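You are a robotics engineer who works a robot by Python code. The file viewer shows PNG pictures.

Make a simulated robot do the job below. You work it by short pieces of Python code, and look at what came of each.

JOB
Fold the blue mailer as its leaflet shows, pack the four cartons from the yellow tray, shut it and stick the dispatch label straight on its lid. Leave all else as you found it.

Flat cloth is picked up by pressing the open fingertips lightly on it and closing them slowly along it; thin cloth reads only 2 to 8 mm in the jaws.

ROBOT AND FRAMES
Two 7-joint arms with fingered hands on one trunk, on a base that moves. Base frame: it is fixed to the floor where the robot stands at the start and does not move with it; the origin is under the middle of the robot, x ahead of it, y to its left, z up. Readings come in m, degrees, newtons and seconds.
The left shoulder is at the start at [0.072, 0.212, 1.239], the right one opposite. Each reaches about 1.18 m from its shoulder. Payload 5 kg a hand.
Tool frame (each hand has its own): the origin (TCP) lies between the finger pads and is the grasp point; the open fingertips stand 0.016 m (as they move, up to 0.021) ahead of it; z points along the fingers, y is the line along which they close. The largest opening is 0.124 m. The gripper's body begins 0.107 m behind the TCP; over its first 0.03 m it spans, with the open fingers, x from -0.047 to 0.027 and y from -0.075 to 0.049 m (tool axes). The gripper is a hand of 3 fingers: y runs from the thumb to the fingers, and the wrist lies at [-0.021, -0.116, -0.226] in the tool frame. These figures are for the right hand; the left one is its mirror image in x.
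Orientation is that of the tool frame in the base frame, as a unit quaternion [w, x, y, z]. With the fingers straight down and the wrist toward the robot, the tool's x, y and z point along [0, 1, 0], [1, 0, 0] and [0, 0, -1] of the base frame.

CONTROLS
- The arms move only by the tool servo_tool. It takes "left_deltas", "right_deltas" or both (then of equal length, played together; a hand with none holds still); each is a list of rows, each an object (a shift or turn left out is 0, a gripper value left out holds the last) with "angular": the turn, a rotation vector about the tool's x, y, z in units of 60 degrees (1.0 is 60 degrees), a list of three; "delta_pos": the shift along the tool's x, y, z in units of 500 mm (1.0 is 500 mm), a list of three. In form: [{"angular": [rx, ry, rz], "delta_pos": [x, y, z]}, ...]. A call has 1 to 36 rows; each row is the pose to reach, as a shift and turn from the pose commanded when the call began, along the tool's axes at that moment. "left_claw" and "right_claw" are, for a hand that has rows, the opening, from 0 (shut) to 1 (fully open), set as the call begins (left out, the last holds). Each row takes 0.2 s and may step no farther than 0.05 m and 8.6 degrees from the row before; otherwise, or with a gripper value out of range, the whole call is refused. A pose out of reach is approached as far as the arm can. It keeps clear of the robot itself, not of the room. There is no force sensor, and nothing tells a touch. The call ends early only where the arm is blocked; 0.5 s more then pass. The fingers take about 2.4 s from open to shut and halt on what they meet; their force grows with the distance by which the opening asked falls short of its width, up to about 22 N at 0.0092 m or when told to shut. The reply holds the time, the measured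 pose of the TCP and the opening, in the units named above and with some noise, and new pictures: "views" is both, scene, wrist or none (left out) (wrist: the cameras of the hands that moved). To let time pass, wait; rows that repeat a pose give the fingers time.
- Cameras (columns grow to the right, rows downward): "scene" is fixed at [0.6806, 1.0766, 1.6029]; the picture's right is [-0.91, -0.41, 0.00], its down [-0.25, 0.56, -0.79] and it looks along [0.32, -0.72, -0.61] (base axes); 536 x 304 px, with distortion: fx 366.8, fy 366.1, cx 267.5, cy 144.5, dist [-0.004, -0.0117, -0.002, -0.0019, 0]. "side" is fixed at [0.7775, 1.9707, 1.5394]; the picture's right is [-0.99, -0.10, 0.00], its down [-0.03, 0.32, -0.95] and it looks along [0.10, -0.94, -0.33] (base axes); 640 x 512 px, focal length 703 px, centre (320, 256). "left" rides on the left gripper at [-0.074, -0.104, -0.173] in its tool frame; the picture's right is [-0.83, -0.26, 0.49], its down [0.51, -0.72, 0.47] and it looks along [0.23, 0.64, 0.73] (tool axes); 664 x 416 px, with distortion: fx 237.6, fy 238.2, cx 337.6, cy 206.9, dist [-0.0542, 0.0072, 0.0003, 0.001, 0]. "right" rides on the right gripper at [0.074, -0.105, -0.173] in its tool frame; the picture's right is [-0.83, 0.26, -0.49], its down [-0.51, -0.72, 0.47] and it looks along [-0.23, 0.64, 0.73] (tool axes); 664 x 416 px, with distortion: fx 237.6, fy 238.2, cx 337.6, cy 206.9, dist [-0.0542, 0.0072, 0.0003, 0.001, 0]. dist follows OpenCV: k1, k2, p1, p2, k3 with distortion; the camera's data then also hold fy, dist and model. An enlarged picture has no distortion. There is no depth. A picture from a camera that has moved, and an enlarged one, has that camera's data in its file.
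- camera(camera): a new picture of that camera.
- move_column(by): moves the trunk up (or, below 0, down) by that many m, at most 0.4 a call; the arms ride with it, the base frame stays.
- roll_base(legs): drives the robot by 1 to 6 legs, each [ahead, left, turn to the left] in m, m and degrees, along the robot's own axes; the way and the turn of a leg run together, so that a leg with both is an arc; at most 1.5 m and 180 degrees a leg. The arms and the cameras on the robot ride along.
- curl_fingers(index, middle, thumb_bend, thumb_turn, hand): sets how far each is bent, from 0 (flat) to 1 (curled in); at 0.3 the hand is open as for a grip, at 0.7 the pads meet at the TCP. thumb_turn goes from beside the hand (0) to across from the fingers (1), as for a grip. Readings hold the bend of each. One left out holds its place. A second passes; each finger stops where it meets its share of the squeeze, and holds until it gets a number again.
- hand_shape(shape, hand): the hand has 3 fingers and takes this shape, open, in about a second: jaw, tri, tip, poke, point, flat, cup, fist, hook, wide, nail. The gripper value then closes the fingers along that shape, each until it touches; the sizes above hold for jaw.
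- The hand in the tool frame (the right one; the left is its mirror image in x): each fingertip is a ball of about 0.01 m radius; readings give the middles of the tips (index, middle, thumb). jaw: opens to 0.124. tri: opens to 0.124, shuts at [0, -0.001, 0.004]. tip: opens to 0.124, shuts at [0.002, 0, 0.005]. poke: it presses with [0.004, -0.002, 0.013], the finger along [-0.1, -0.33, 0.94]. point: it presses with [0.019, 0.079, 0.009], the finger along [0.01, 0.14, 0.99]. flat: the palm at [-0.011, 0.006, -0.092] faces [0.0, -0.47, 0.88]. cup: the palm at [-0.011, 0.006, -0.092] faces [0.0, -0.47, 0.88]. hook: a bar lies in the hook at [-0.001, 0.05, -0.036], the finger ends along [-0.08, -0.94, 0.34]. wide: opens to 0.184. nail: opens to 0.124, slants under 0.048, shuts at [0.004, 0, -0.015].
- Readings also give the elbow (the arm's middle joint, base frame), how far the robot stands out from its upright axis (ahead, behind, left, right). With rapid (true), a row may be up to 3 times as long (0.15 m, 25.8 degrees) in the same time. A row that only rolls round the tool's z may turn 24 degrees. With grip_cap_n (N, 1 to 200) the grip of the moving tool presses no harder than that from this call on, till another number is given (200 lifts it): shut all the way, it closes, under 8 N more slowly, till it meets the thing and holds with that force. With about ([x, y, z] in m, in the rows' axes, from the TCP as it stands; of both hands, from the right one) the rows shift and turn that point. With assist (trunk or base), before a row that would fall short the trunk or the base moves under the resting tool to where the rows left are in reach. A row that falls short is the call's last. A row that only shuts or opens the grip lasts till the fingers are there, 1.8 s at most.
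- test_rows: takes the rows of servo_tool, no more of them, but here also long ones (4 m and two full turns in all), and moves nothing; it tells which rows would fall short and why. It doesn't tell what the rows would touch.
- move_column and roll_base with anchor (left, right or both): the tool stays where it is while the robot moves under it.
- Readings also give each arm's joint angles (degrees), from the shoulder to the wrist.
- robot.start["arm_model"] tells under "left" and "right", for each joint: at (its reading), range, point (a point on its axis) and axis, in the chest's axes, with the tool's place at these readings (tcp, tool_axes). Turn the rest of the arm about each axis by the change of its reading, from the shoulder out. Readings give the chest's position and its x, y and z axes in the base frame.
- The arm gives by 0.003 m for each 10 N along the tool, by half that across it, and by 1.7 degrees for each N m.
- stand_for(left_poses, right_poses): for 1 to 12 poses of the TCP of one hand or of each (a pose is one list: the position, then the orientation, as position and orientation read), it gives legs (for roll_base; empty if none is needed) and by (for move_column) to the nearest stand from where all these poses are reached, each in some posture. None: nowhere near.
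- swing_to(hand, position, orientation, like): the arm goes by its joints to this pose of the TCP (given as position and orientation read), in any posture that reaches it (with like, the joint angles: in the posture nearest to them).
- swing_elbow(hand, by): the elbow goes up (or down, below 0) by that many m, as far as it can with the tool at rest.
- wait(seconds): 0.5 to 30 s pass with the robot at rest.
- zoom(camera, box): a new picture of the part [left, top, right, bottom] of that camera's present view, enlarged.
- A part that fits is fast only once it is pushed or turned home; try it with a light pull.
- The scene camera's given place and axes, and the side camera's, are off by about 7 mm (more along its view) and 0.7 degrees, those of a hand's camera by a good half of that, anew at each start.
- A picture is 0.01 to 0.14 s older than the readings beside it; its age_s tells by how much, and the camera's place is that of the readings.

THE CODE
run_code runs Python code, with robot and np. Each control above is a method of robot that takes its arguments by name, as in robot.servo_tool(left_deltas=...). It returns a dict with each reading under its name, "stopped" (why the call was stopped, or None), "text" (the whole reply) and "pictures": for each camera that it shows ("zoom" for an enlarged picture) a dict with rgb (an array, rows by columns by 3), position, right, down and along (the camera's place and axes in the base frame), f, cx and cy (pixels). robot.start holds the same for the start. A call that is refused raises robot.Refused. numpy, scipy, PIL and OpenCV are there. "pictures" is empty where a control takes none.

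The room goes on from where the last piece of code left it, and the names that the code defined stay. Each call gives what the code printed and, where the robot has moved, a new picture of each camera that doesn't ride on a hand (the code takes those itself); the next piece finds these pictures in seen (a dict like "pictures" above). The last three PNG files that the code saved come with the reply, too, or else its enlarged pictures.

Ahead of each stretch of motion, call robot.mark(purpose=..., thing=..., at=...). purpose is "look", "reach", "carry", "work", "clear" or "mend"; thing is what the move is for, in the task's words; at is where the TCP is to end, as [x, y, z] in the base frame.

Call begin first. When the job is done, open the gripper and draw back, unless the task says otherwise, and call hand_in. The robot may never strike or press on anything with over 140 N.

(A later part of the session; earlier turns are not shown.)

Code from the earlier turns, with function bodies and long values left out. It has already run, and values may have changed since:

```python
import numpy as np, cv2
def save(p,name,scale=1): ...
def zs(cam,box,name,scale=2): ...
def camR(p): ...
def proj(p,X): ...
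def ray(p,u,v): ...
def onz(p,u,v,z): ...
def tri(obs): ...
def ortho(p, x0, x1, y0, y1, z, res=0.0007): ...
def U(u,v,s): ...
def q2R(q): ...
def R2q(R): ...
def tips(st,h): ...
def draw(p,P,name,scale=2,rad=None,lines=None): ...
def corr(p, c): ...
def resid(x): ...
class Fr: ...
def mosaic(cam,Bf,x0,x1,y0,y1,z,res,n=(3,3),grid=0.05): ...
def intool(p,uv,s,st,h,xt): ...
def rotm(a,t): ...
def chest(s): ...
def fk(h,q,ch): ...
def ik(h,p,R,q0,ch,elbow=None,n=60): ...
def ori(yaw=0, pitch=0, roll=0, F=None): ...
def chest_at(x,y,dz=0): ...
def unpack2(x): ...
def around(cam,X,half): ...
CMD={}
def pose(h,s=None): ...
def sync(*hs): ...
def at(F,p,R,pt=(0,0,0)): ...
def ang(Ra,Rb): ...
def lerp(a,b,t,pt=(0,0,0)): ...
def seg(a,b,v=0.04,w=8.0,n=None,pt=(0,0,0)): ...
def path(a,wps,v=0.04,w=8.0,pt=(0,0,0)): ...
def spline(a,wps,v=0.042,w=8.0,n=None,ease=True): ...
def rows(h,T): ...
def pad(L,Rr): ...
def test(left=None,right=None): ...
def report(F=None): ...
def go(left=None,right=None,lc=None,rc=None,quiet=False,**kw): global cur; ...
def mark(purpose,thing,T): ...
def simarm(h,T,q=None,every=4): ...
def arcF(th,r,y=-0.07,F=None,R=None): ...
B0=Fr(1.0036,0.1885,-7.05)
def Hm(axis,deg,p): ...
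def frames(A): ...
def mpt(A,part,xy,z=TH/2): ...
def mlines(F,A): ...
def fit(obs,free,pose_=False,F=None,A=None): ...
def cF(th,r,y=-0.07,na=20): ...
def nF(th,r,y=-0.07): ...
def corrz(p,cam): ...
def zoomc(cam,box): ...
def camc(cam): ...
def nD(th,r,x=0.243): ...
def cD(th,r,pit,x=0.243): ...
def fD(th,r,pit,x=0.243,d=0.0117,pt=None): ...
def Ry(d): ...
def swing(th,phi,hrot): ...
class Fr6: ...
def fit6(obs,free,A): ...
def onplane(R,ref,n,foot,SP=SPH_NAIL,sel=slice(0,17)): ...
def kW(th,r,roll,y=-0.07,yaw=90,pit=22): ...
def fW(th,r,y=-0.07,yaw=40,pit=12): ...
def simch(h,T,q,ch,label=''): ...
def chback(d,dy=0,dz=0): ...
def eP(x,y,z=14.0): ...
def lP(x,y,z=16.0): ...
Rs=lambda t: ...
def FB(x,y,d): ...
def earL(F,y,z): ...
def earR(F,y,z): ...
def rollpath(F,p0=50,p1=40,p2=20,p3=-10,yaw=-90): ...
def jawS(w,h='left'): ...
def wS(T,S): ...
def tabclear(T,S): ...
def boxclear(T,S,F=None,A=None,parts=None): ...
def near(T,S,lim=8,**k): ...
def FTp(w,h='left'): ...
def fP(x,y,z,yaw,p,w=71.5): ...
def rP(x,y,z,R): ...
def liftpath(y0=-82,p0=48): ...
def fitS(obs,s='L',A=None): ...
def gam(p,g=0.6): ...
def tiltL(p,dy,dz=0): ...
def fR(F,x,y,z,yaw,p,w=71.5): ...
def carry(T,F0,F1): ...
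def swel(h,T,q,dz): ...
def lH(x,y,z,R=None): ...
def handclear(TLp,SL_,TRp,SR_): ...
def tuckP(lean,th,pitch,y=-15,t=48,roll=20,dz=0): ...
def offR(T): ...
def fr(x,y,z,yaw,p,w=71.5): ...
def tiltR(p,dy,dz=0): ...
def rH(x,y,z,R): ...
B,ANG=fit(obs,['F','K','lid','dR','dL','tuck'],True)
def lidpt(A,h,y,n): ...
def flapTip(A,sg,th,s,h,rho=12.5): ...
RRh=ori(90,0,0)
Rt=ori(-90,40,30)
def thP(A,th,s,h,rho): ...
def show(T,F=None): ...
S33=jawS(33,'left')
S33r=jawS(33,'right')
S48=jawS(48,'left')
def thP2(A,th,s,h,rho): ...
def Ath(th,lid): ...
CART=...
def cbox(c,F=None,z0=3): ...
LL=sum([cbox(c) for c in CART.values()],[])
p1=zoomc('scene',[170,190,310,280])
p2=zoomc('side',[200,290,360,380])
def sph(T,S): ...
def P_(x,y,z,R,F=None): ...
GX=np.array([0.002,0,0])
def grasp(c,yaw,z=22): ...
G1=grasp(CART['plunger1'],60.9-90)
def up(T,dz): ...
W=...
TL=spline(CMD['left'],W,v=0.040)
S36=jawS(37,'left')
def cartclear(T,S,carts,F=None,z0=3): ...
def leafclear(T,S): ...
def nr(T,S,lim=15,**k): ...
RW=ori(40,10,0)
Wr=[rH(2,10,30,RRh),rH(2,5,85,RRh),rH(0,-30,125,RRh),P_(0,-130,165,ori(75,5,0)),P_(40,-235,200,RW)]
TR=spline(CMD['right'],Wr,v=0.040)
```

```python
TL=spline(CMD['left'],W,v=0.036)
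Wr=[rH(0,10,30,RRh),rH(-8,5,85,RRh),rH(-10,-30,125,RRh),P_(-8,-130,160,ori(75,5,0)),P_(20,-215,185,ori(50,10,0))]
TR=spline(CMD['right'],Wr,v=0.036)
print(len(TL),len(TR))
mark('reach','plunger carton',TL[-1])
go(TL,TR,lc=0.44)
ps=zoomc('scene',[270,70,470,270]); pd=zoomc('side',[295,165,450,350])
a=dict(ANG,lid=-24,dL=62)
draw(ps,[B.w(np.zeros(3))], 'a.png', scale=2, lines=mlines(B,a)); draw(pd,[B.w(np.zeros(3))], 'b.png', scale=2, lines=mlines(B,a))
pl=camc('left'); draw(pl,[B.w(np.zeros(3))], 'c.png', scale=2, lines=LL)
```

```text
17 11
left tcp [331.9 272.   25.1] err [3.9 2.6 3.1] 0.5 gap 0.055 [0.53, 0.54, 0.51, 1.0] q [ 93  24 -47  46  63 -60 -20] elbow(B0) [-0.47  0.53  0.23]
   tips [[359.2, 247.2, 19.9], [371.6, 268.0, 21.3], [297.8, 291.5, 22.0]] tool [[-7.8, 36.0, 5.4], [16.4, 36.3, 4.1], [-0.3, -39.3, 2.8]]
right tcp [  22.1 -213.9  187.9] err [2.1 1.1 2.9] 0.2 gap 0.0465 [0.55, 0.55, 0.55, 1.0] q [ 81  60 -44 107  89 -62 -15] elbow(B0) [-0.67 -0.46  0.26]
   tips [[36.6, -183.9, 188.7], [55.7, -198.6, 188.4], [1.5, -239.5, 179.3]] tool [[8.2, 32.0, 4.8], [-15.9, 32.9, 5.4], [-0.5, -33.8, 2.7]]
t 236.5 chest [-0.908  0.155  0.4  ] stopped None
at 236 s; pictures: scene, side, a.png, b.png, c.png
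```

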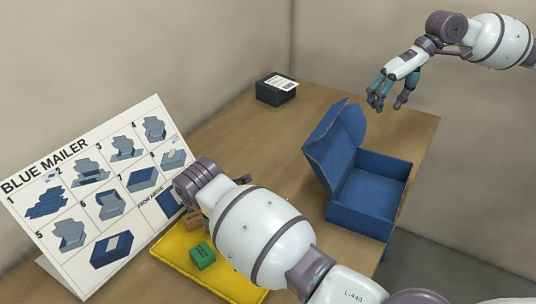

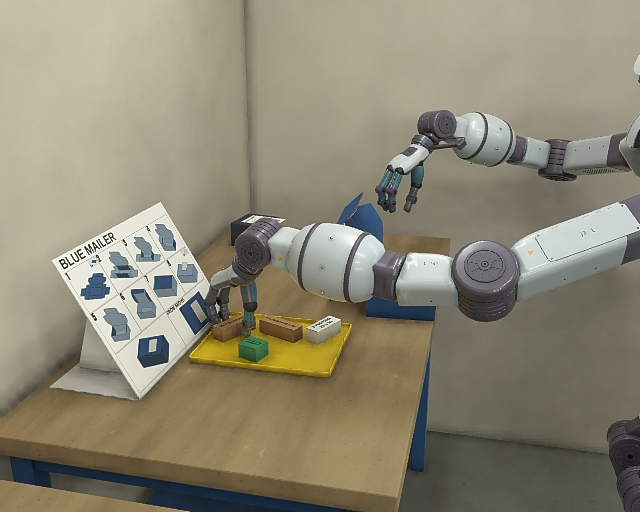

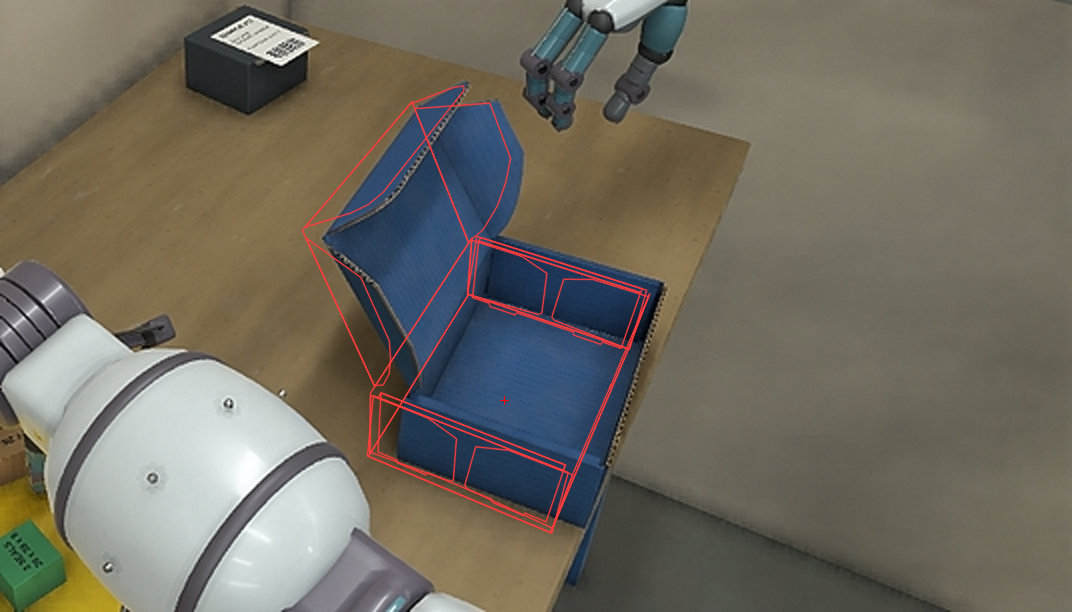

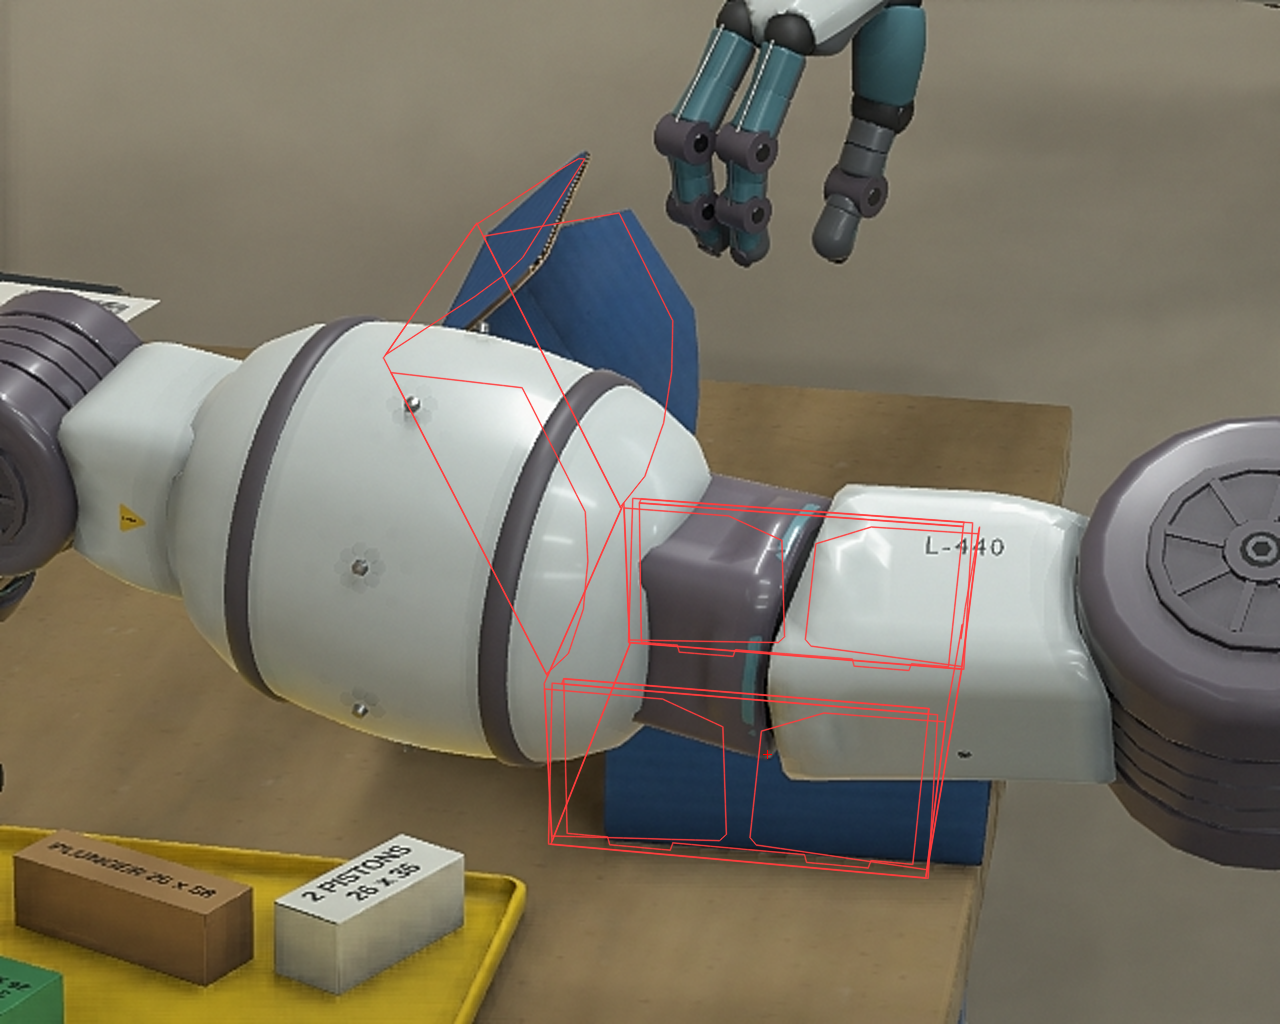

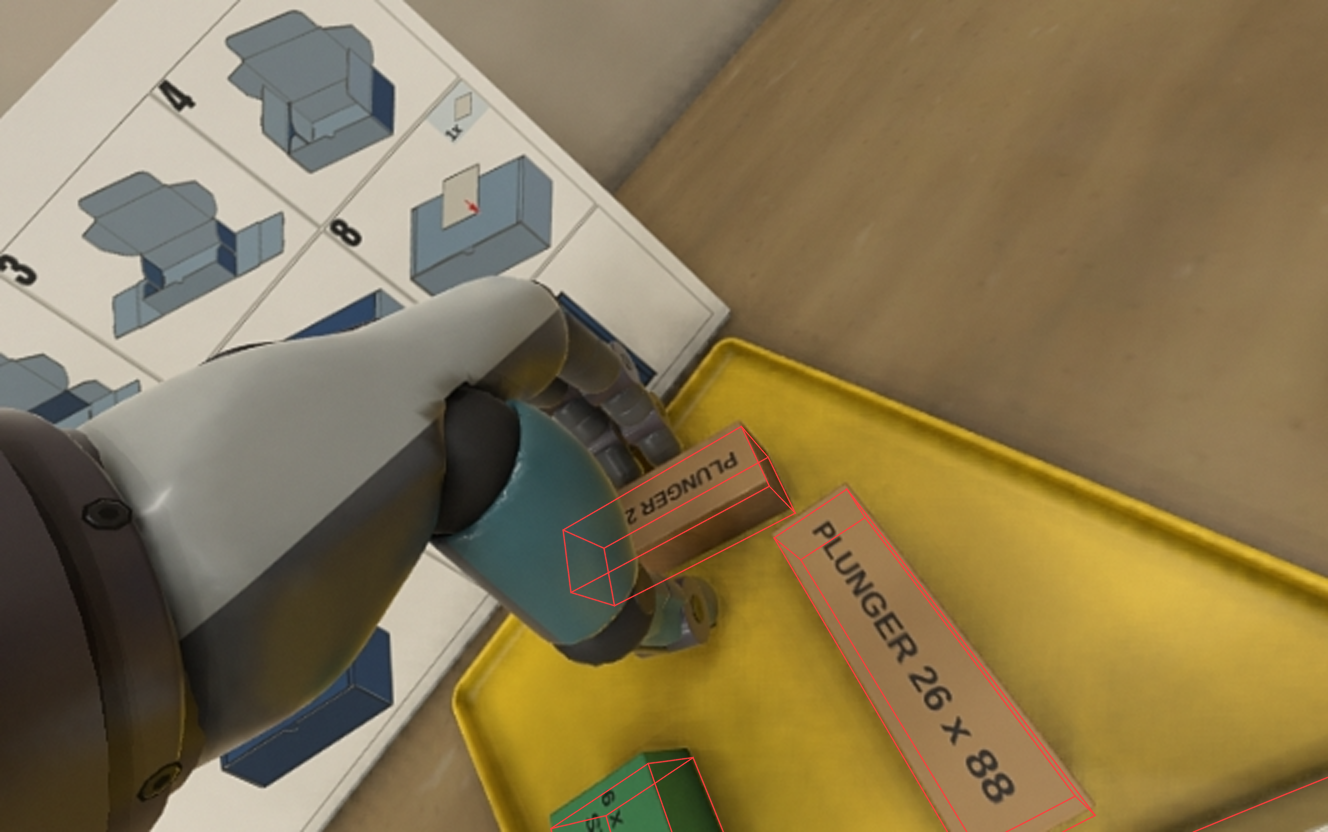

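```python
pr=camc('right')
obs=[(ps,(400,456),2,'sL',(80.5,121)),(ps,(587,528),2,'sL',(-80.5,121)),(pd,(606,840),2,'sL',(80.5,121)),(pd,(981,863),2,'sL',(-80.5,121)),
     (ps,(664,283),2,'F',(-152.5,-119)),(ps,(606,465),2,'F',(-152.5,119)),(ps,(326,236),2,'lid',(306,109.5)),(ps,(498,99),2,'dR',(277,-173.5)),(pd,(630,210),2,'dR',(277,-173.5)),(pd,(696,310),2,'dR',(219,-173.5)),(ps,(524,154),2,'dR',(219,-173.5)),(ps,(468,84),2,'tuck',(367,-99)),(ps,(389,286),2,'dL',(277,173.5)),(ps,(411,345),2,'dL',(219,173.5))]
ANG.update(lid=-24,dL=62)
Bn,An=fit(obs,['lid','dR','dL','tuck'],True)
draw(ps,[B.w(np.zeros(3))], 'a.png', scale=2, lines=mlines(Bn,An)); draw(pd,[B.w(np.zeros(3))], 'b.png', scale=2, lines=mlines(Bn,An))
edge=[np.array([B0.w(np.array([-0.368,y,0])) for y in (-0.445,0.7)])]
draw(pr,[B.w(np.zeros(3))], 'c.png', scale=2, lines=mlines(Bn,An)+edge)
```

```text
{'lid': np.float64(-25.9), 'dR': np.float64(64.4), 'dL': np.float64(55.9), 'tuck': np.float64(80.0)} pose(B0) [-277.3   96.5    0. ] 4.3 res mm [-2.7  0.9 -0.2 -1.3 -0.3 -0.9  1.8  0.   0.9  0.9  2.9  1.   0.3 -0.9
 -0.   1.7  1.5 -0.6 -2.7  1.8 -2.9  0.7  3.  -2.  -4.  -2.1  2.6  0.1]
at 236 s; pictures: a.png, b.png, c.png
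```

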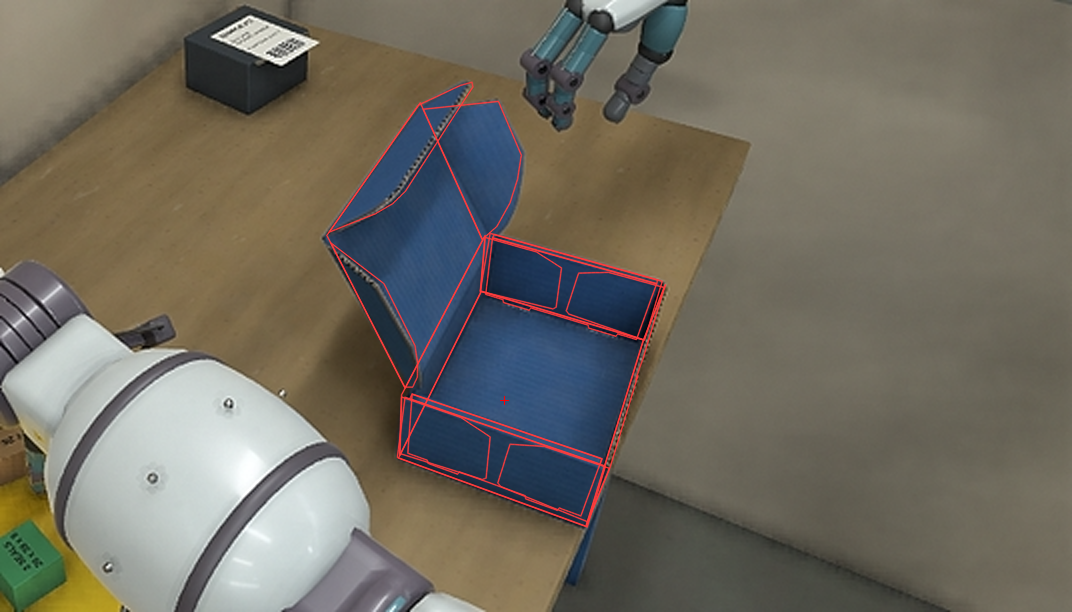

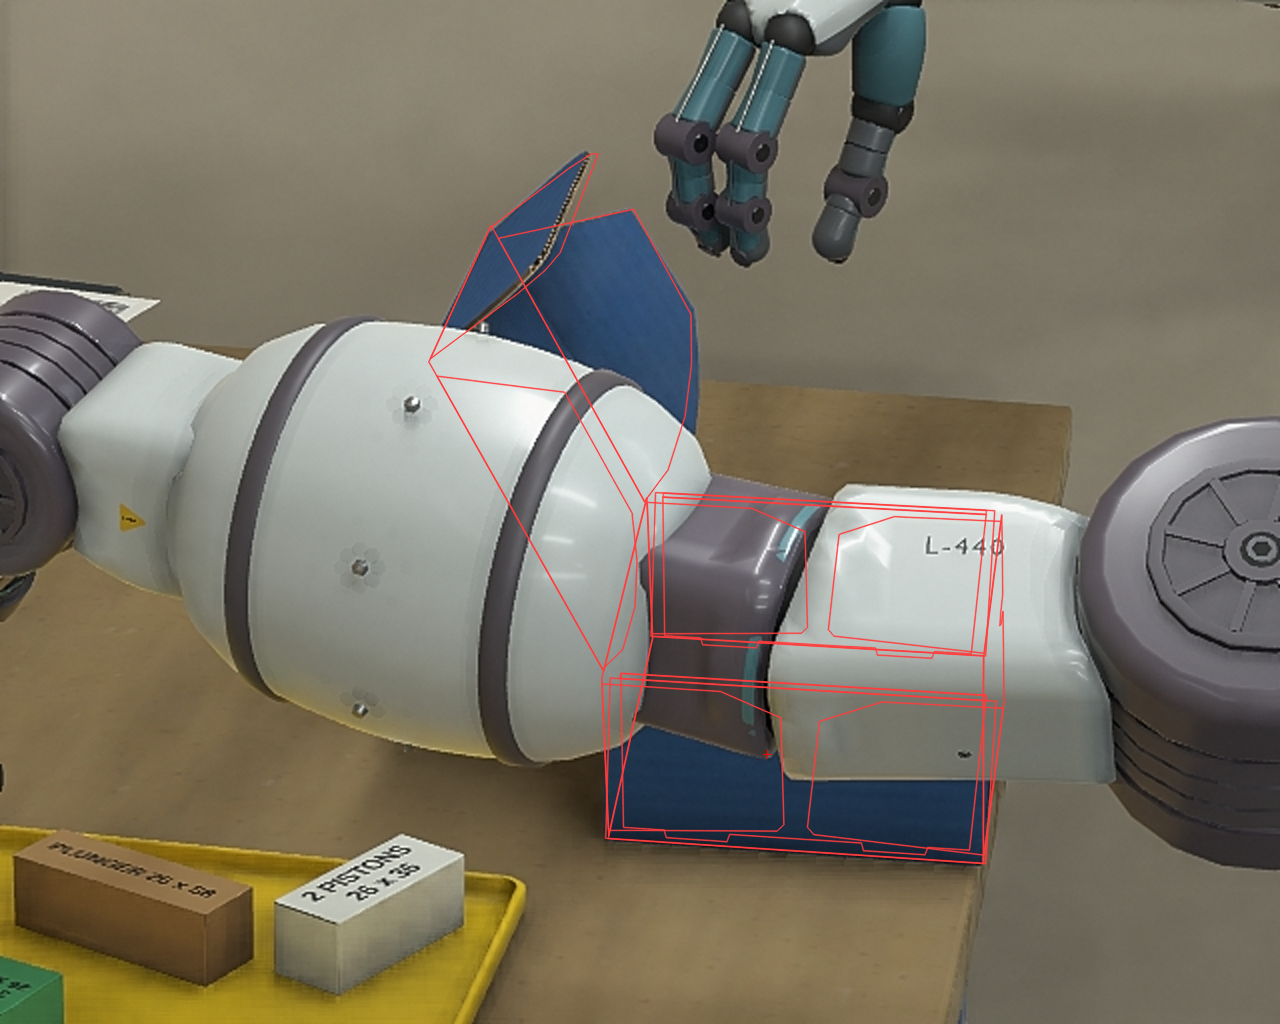

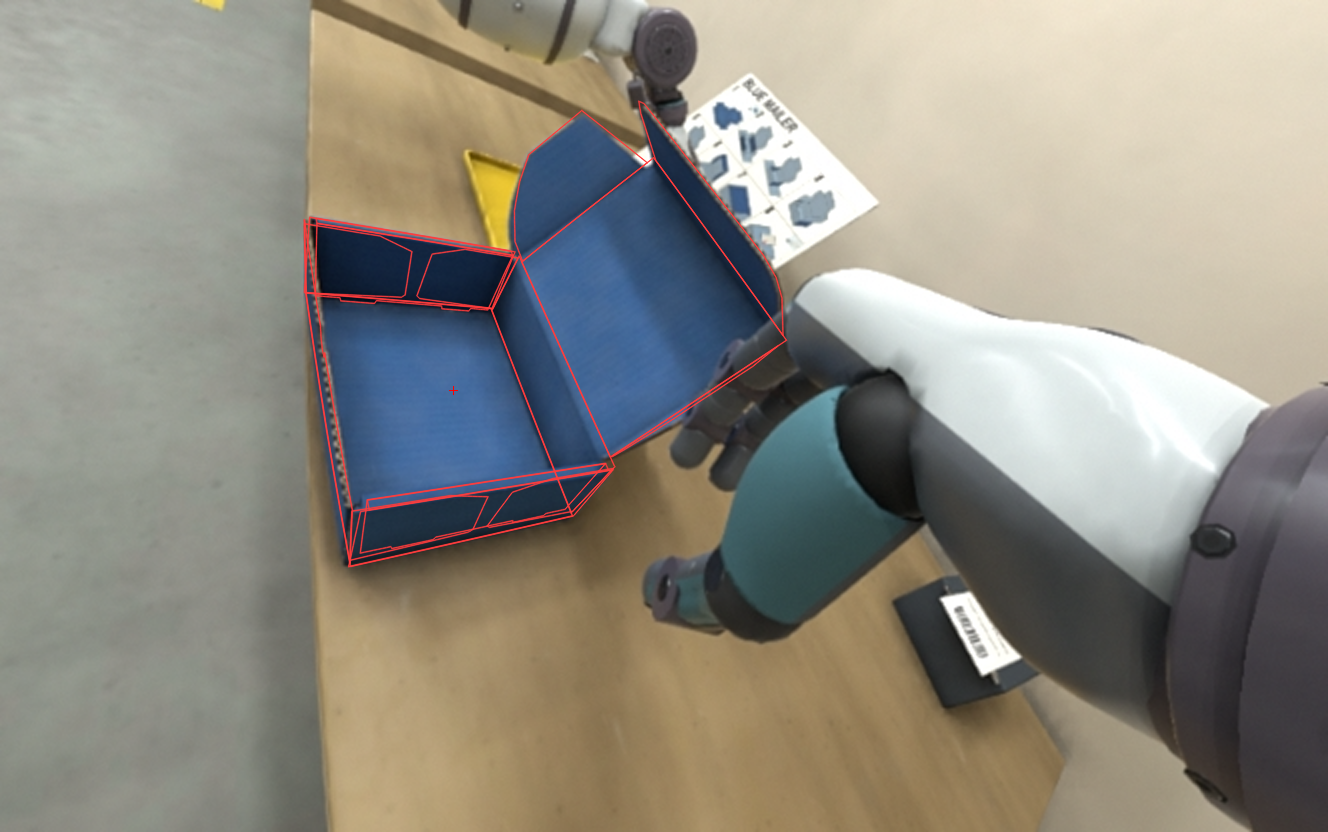

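```python
B=Bn; ANG=An
def errv(h): return pose(h)[0]-CMD[h][0]
e=errv('left'); print(e*1000)
G1c=(G1[0]-e*np.array([0.8,0.8,0.6]),G1[1])
mark('reach','plunger carton',G1c)
go([G1c]*4,None,lc=0.1,grip_cap_n=16)
pl=camc('left'); draw(pl,[B.w(np.zeros(3))], 'c.png', scale=2, lines=LL)
```

```text
[4.13384853 2.21924425 3.1       ]
left tcp [360.6 264.2  20.3] err [4.3 1.  0.2] 0.3 gap 0.0278 [0.62, 0.62, 0.6, 1.0] q [ 93  24 -48  46  63 -60 -19] elbow(B0) [-0.46  0.53  0.22]
   tips [[373.8, 245.6, 15.5], [388.5, 265.1, 14.8], [339.8, 278.2, 17.5]] tool [[-8.3, 21.2, 4.8], [16.1, 22.8, 5.6], [0.3, -25.1, 2.8]]
right tcp [  26.8 -200.8  185.5] err [1.9 0.5 0.5] 0.2 gap 0.0465 [0.55, 0.55, 0.55, 1.0] q [ 81  60 -44 107  89 -62 -15] elbow(B0) [-0.67 -0.46  0.26]
   tips [[42.9, -171.6, 186.3], [61.2, -187.3, 186.0], [4.8, -225.1, 176.9]] tool [[8.2, 32.0, 4.8], [-15.9, 32.9, 5.4], [-0.5, -33.8, 2.7]]
t 237.8 chest [-0.907  0.154  0.4  ] stopped None
at 238 s; pictures: scene, side, c.png
```

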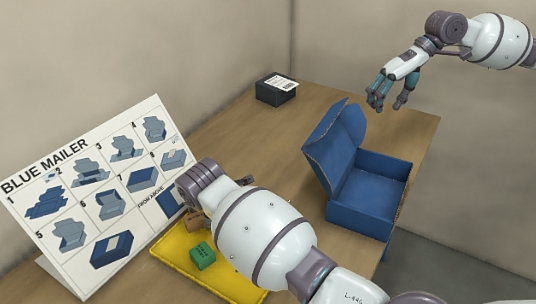

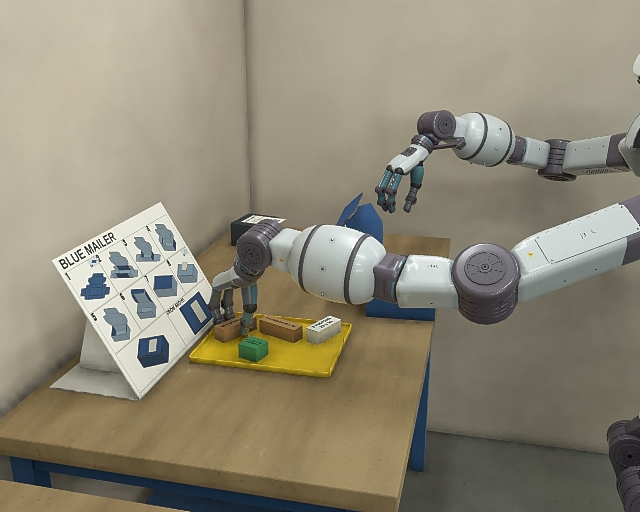

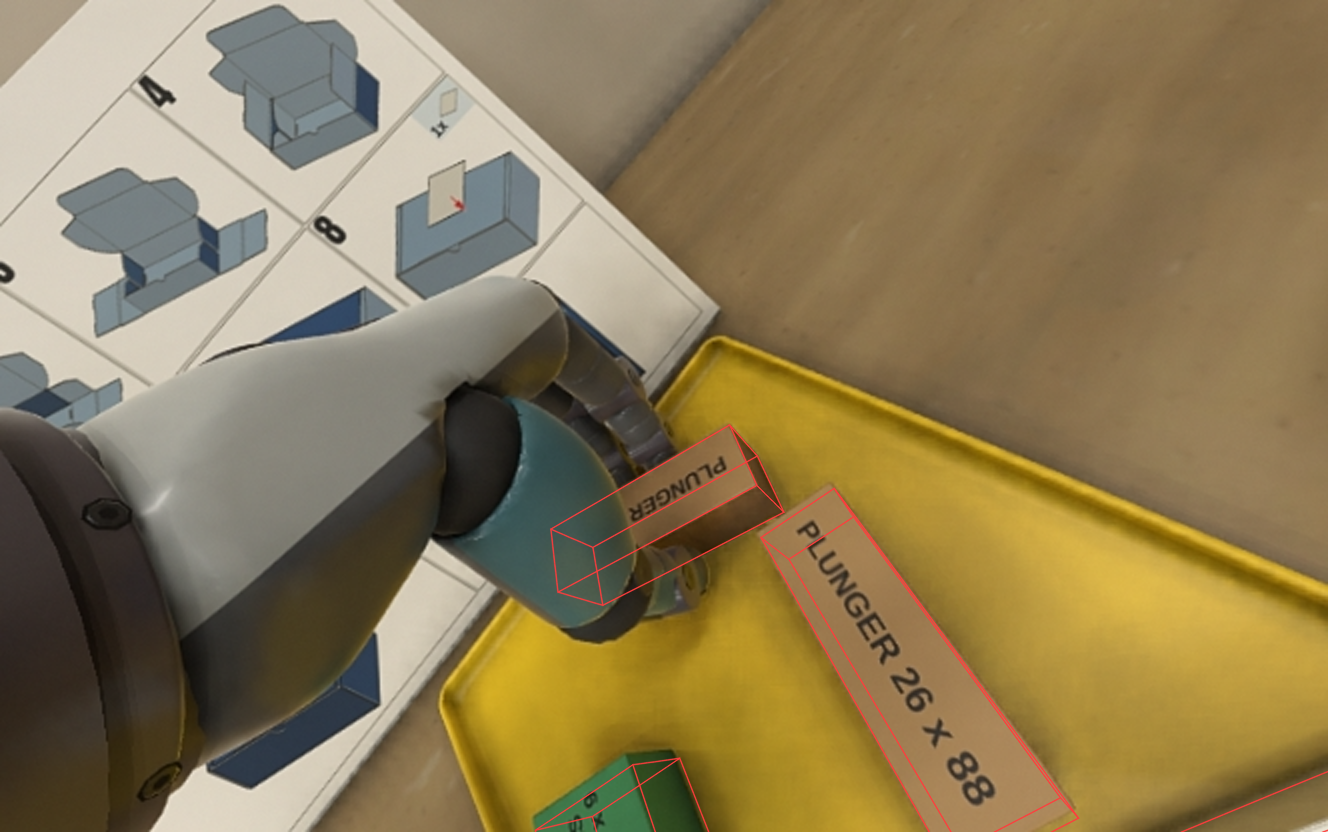

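```python
def withcart(S,L,Wd,zt=-14,zb=17,cx=2,cy=0):
    ex=[]
    for x in np.linspace(-L/2+4,L/2-4,7):
        for y in (-Wd/2+4,0,Wd/2-4):
            for z in (zt+4,zb-4): ex.append([x+cx,y+cy,z,5])
    return np.vstack([S,np.array(ex)/1000])
S25=jawS(25,'left'); SC=withcart(S25,98,31)
R90=ori(-90,0,0)
def plc(x,y,z,R): return at(B,np.array([x,y,z])/1000,R,GX)
PL1=plc(5,33,19,R90)
T0=CMD['left']
W=[up(T0,25),P_(335,262,85,ori(-38,0,0)),P_(200,255,125,ori(-58,0,0)),P_(50,230,135,ori(-78,0,0)),P_(-18,150,135,R90),plc(-8,60,128,R90),plc(2,35,95,R90),plc(5,33,50,R90),plc(5,33,28,R90),PL1]
TL=spline(T0,W,v=0.036)
oth={k:v for k,v in CART.items() if k!='plunger1'}
SRw=S33r
for T in TL:
    print(np.round(B.l(T[0])*1000),nr(T,SC,20),{k:v for k,v in cartclear(T,SC,oth).items() if v[0]<20},leafclear(T,SC)[0],handclear(T,SC,pose('right'),S33r)[0])
simarm('left',TL,every=3)
```

```text
[356. 263.  38.] {} {'plunger2': (15.6, 26)} 36 424
[346. 263.  73.] {} {} 60 426
[322. 261.  93.] {} {} 88 428
[290. 260. 107.] {} {} 119 431
[253. 258. 116.] {} {} 155 415
[215. 256. 123.] {} {} 190 393
[179. 254. 127.] {} {} 223 374
[142. 249. 131.] {} {} 256 357
[105. 243. 133.] {} {} 290 341
[ 71. 236. 135.] {} {} 320 329
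[ 41. 226. 135.] {} {} 347 318
[ 10. 203. 135.] {} {} 373 298
[-13. 170. 135.] {} {} 393 268
[-17. 138. 135.] {} {} 396 237
[-14. 100. 133.] {} {} 395 200
[-11.  65. 129.] {} {} 394 165
[ -3.  39. 107.] {} {} 384 142
[ 2. 34. 73.] {} {} 368 141
[ 3. 33. 37.] {'base': (16.4, 26)} {} 353 149
[ 3. 33. 19.] {'base': (-1.4, 26), 'aL': (16.6, 15), 'bL': (16.6, 15)} {} 346 155
0 [ 93.  25. -47.  48.  63. -61. -18.] 0.0 elbow [-0.47  0.54  0.23] fore [-0.21  0.49  0.25]
3 [ 92.  32. -46.  65.  70. -71. -22.] 0.0 elbow [-0.49  0.59  0.23] fore [-0.25  0.52  0.29]
6 [ 86.  40. -43.  84.  78. -77. -26.] 0.0 elbow [-0.54  0.65  0.21] fore [-0.32  0.54  0.3 ]
9 [ 81.  46. -42.  99.  86. -80. -29.] 0.0 elbow [-0.58  0.69  0.2 ] fore [-0.38  0.55  0.3 ]
12 [ 79.  44. -43. 109.  88. -82. -30.] 0.0 elbow [-0.58  0.68  0.19] fore [-0.41  0.5   0.29]
15 [ 83.  33. -49. 106.  83. -82. -26.] 0.0 elbow [-0.53  0.6   0.18] fore [-0.38  0.41  0.28]
18 [ 78.  30. -53. 100.  77. -76. -30.] 0.0 elbow [-0.54  0.57  0.14] fore [-0.37  0.38  0.21]
19 [ 77.  30. -53.  99.  77. -75. -31.] 0.0 elbow [-0.54  0.57  0.13] fore [-0.37  0.38  0.2 ]
at 238 s; pictures: none, as the robot has not moved
```

```python
TL=spline(T0,W[:-2],v=0.036)+[plc(5,33,33,R90),plc(5,33,23,R90),plc(5,33,19.5,R90)]
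mark('carry','plunger carton',TL[-1])
go(TL,None)
pl=camc('left'); pr=camc('right')
INB={'plunger1':[5,33,98,31,0,34]}
draw(pl,[B.w(np.zeros(3))], 'c.png', scale=2, lines=mlines(B,ANG)+cbox(INB['plunger1'],B,2.4)); draw(pr,[B.w(np.zeros(3))], 'b.png', scale=2, lines=mlines(B,ANG)+cbox(INB['plunger1'],B,2.4))
```

```text
left tcp [ 5.8 34.  20.3] err [2.8 1.  0.8] 0.4 gap 0.0261 [0.62, 0.62, 0.61, 1.0] q [ 78  30 -53  99  77 -75 -32] elbow(B0) [-0.54  0.57  0.13]
   tips [[-2.6, 12.8, 15.5], [21.1, 11.6, 15.0], [6.2, 59.1, 17.5]] tool [[-8.3, 21.2, 4.8], [15.4, 22.3, 5.3], [0.3, -25.1, 2.8]]
right tcp [  27.1 -200.5  185.7] err [2.2 0.8 0.7] 0.2 gap 0.0465 [0.55, 0.55, 0.55, 1.0] q [ 82  60 -44 108  89 -62 -15] elbow(B0) [-0.67 -0.46  0.26]
   tips [[43.2, -171.3, 186.5], [61.5, -187.0, 186.2], [5.0, -224.8, 177.1]] tool [[8.2, 32.0, 4.8], [-15.9, 32.9, 5.4], [-0.5, -33.8, 2.7]]
t 242.6 chest [-0.907  0.154  0.398] stopped None
at 243 s; pictures: scene, side, c.png, b.png
```

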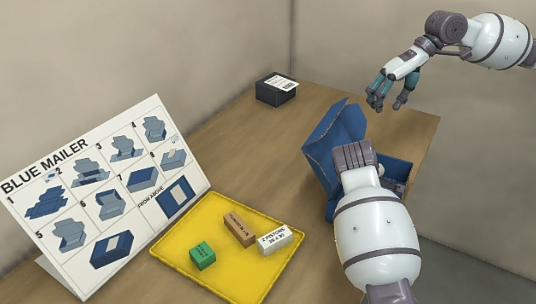

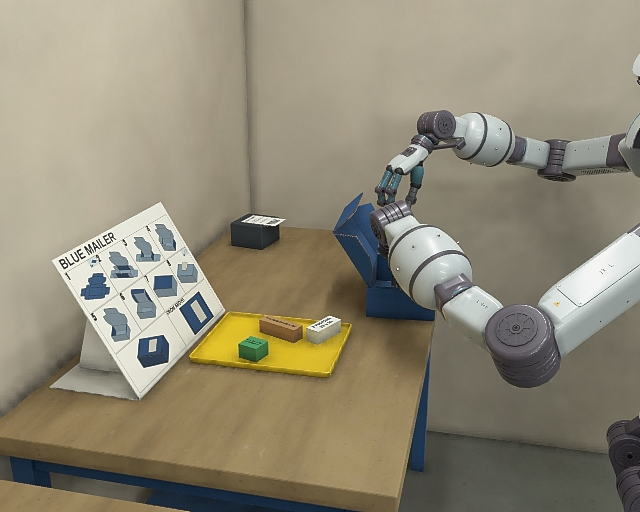

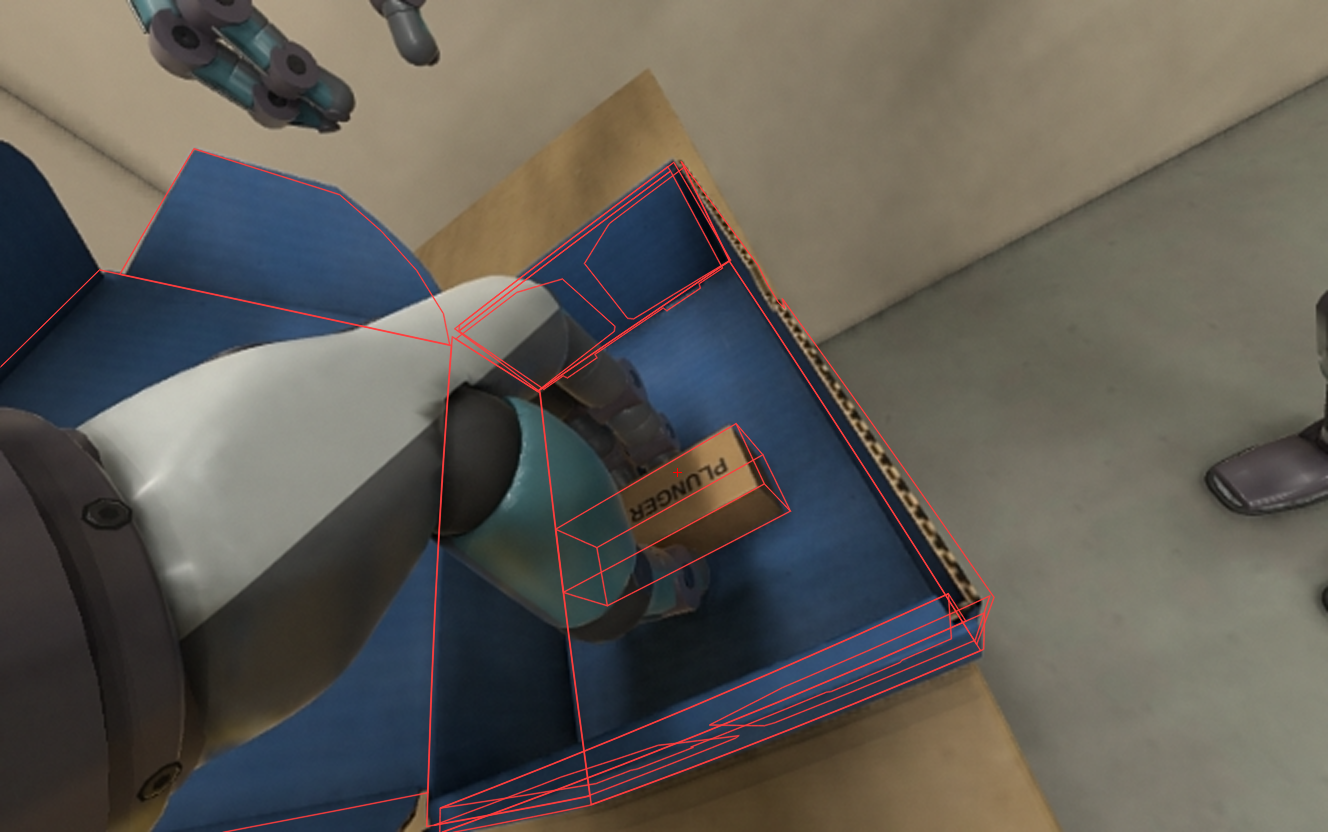

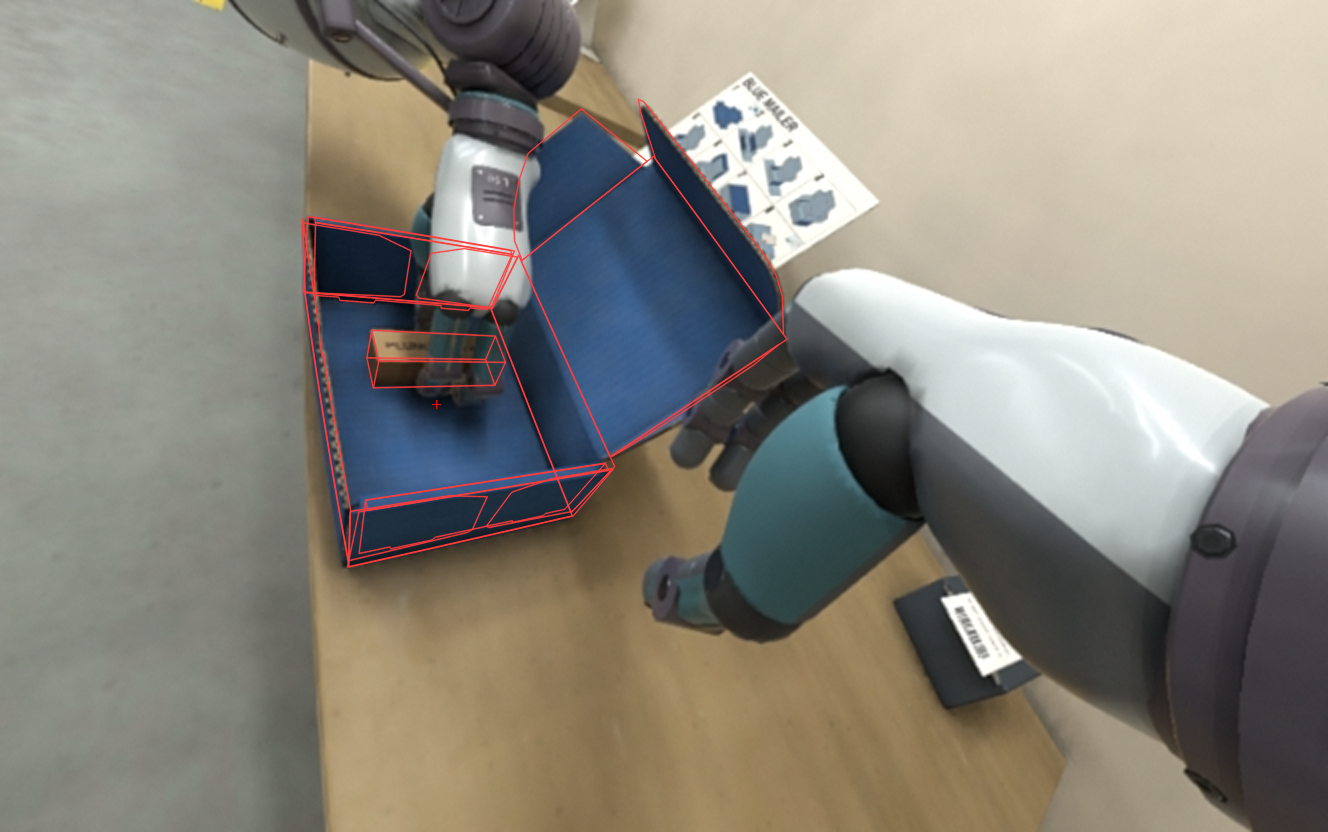

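```python
INB['plunger1']=[7,35,98,31,0,34]
del CART['plunger1']
G2=grasp(CART['pistons'],64.8-90,z=21); G2=(G2[0]-np.array([0.003,0.001,0.001]),G2[1])
print(B.l(G2[0])*1000)
T0=CMD['left']
W=[up(T0,25),up(T0,70),P_(-8,70,115,R90),P_(-12,150,118,ori(-80,0,0)),P_(40,225,108,ori(-55,0,0)),P_(125,248,88,ori(-33,0,0)),up(G2,42),up(G2,15),G2]
TL=[T0]*2+spline(T0,W,v=0.036)
S35=jawS(36,'left')
ok=True
for T in TL:
    print(np.round(B.l(T[0])*1000),nr(T,S35,15),{k:v for k,v in cartclear(T,S35,CART).items() if v[0]<20},handclear(T,S35,pose('right'),S33r)[0])
simarm('left',TL,every=3)
```

```text
[157.91343487 247.14814308  20.        ]
[ 3. 33. 19.] {'base': (2.1, 0), 'aL': (12.9, 15), 'bL': (12.9, 15)} {} 154
[ 3. 33. 19.] {'base': (2.1, 0), 'aL': (12.9, 15), 'bL': (12.9, 15)} {} 154
[ 3. 33. 37.] {} {} 148
[ 3. 33. 74.] {} {} 140
[ -0.  42. 102.] {} {} 143
[ -8.  76. 115.] {} {} 176
[-10. 113. 117.] {} {} 212
[-12. 147. 118.] {} {} 247
[ -6. 176. 117.] {} {} 272
[ 11. 202. 114.] {'dL': (14.3, 9)} {} 297
[ 33. 221. 109.] {} {} 318
[ 58. 233. 105.] {} {} 333
[ 90. 243.  98.] {} {} 351
[122. 248.  89.] {} {} 368
[154. 247.  70.] {} {} 368
[158. 247.  38.] {} {'plunger2': (14.9, 6), 'pistons': (7.7, 0)} 366
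[158. 247.  20.] {} {'plunger2': (13.7, 7), 'pistons': (7.7, 0)} 367
0 [ 78.  30. -53. 100.  77. -75. -31.] 0.0 elbow [-0.54  0.58  0.13] fore [-0.37  0.38  0.2 ]
3 [ 81.  30. -52. 101.  79. -79. -28.] 0.0 elbow [-0.52  0.58  0.16] fore [-0.37  0.38  0.24]
6 [ 80.  39. -47. 109.  83. -80. -24.] 0.0 elbow [-0.56  0.64  0.18] fore [-0.4   0.45  0.28]
9 [ 76.  49. -43. 113.  77. -75. -11.] 0.0 elbow [-0.61  0.7   0.19] fore [-0.44  0.53  0.28]
12 [ 76.  48. -42. 107.  63. -73.   7.] 0.0 elbow [-0.61  0.7   0.19] fore [-0.41  0.54  0.27]
15 [ 75.  43. -45.  97.  53. -69.  14.] 0.0 elbow [-0.59  0.67  0.16] fore [-0.38  0.52  0.22]
16 [ 74.  42. -45.  96.  52. -68.  14.] 0.0 elbow [-0.59  0.67  0.16] fore [-0.38  0.52  0.21]
at 243 s; pictures: none, as the robot has not moved
```

```python
W=[up(T0,25),up(T0,70),P_(-10,70,115,R90),P_(-18,150,118,ori(-80,0,0)),P_(32,230,108,ori(-55,0,0)),P_(125,249,88,ori(-33,0,0)),up(G2,42),up(G2,15),G2]
TL=[T0]*2+spline(T0,W,v=0.036)
mark('reach','pistons carton',TL[-1])
go(TL,None,lc=0.42)
pl=camc('left'); pr=camc('right')
LL=sum([cbox(c) for c in CART.values()],[])
draw(pl,[B.w(np.zeros(3))], 'c.png', scale=2, lines=LL); draw(pr,[B.w(np.zeros(3))], 'b.png', scale=2, lines=mlines(B,ANG)+cbox(INB['plunger1'],B,2.4))
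print(B0.l(pose('left')[0])*1000)
```

```text
left tcp [160.  250.4  18.9] err [ 2.1  3.3 -1.1] 0.4 gap 0.052 [0.53, 0.53, 0.52, 1.0] q [ 74  42 -44  96  52 -68  13] elbow(B0) [-0.59  0.66  0.15]
   tips [[185.7, 226.2, 14.2], [198.6, 245.8, 13.8], [128.0, 267.7, 15.7]] tool [[-8.4, 34.3, 4.9], [15.0, 35.9, 5.3], [-0.7, -36.3, 3.0]]
right tcp [  27.1 -200.5  185.4] err [2.2 0.8 0.4] 0.2 gap 0.0465 [0.55, 0.55, 0.55, 1.0] q [ 81  60 -44 107  89 -62 -15] elbow(B0) [-0.67 -0.46  0.26]
   tips [[43.2, -171.3, 186.2], [61.5, -187.0, 185.9], [5.0, -224.8, 176.8]] tool [[8.2, 32.0, 4.8], [-15.9, 32.9, 5.4], [-0.5, -33.8, 2.7]]
t 247.4 chest [-0.908  0.155  0.401] stopped None
[-136.50261774  358.25490276   18.9       ]
at 247 s; pictures: scene, side, c.png, b.png
```

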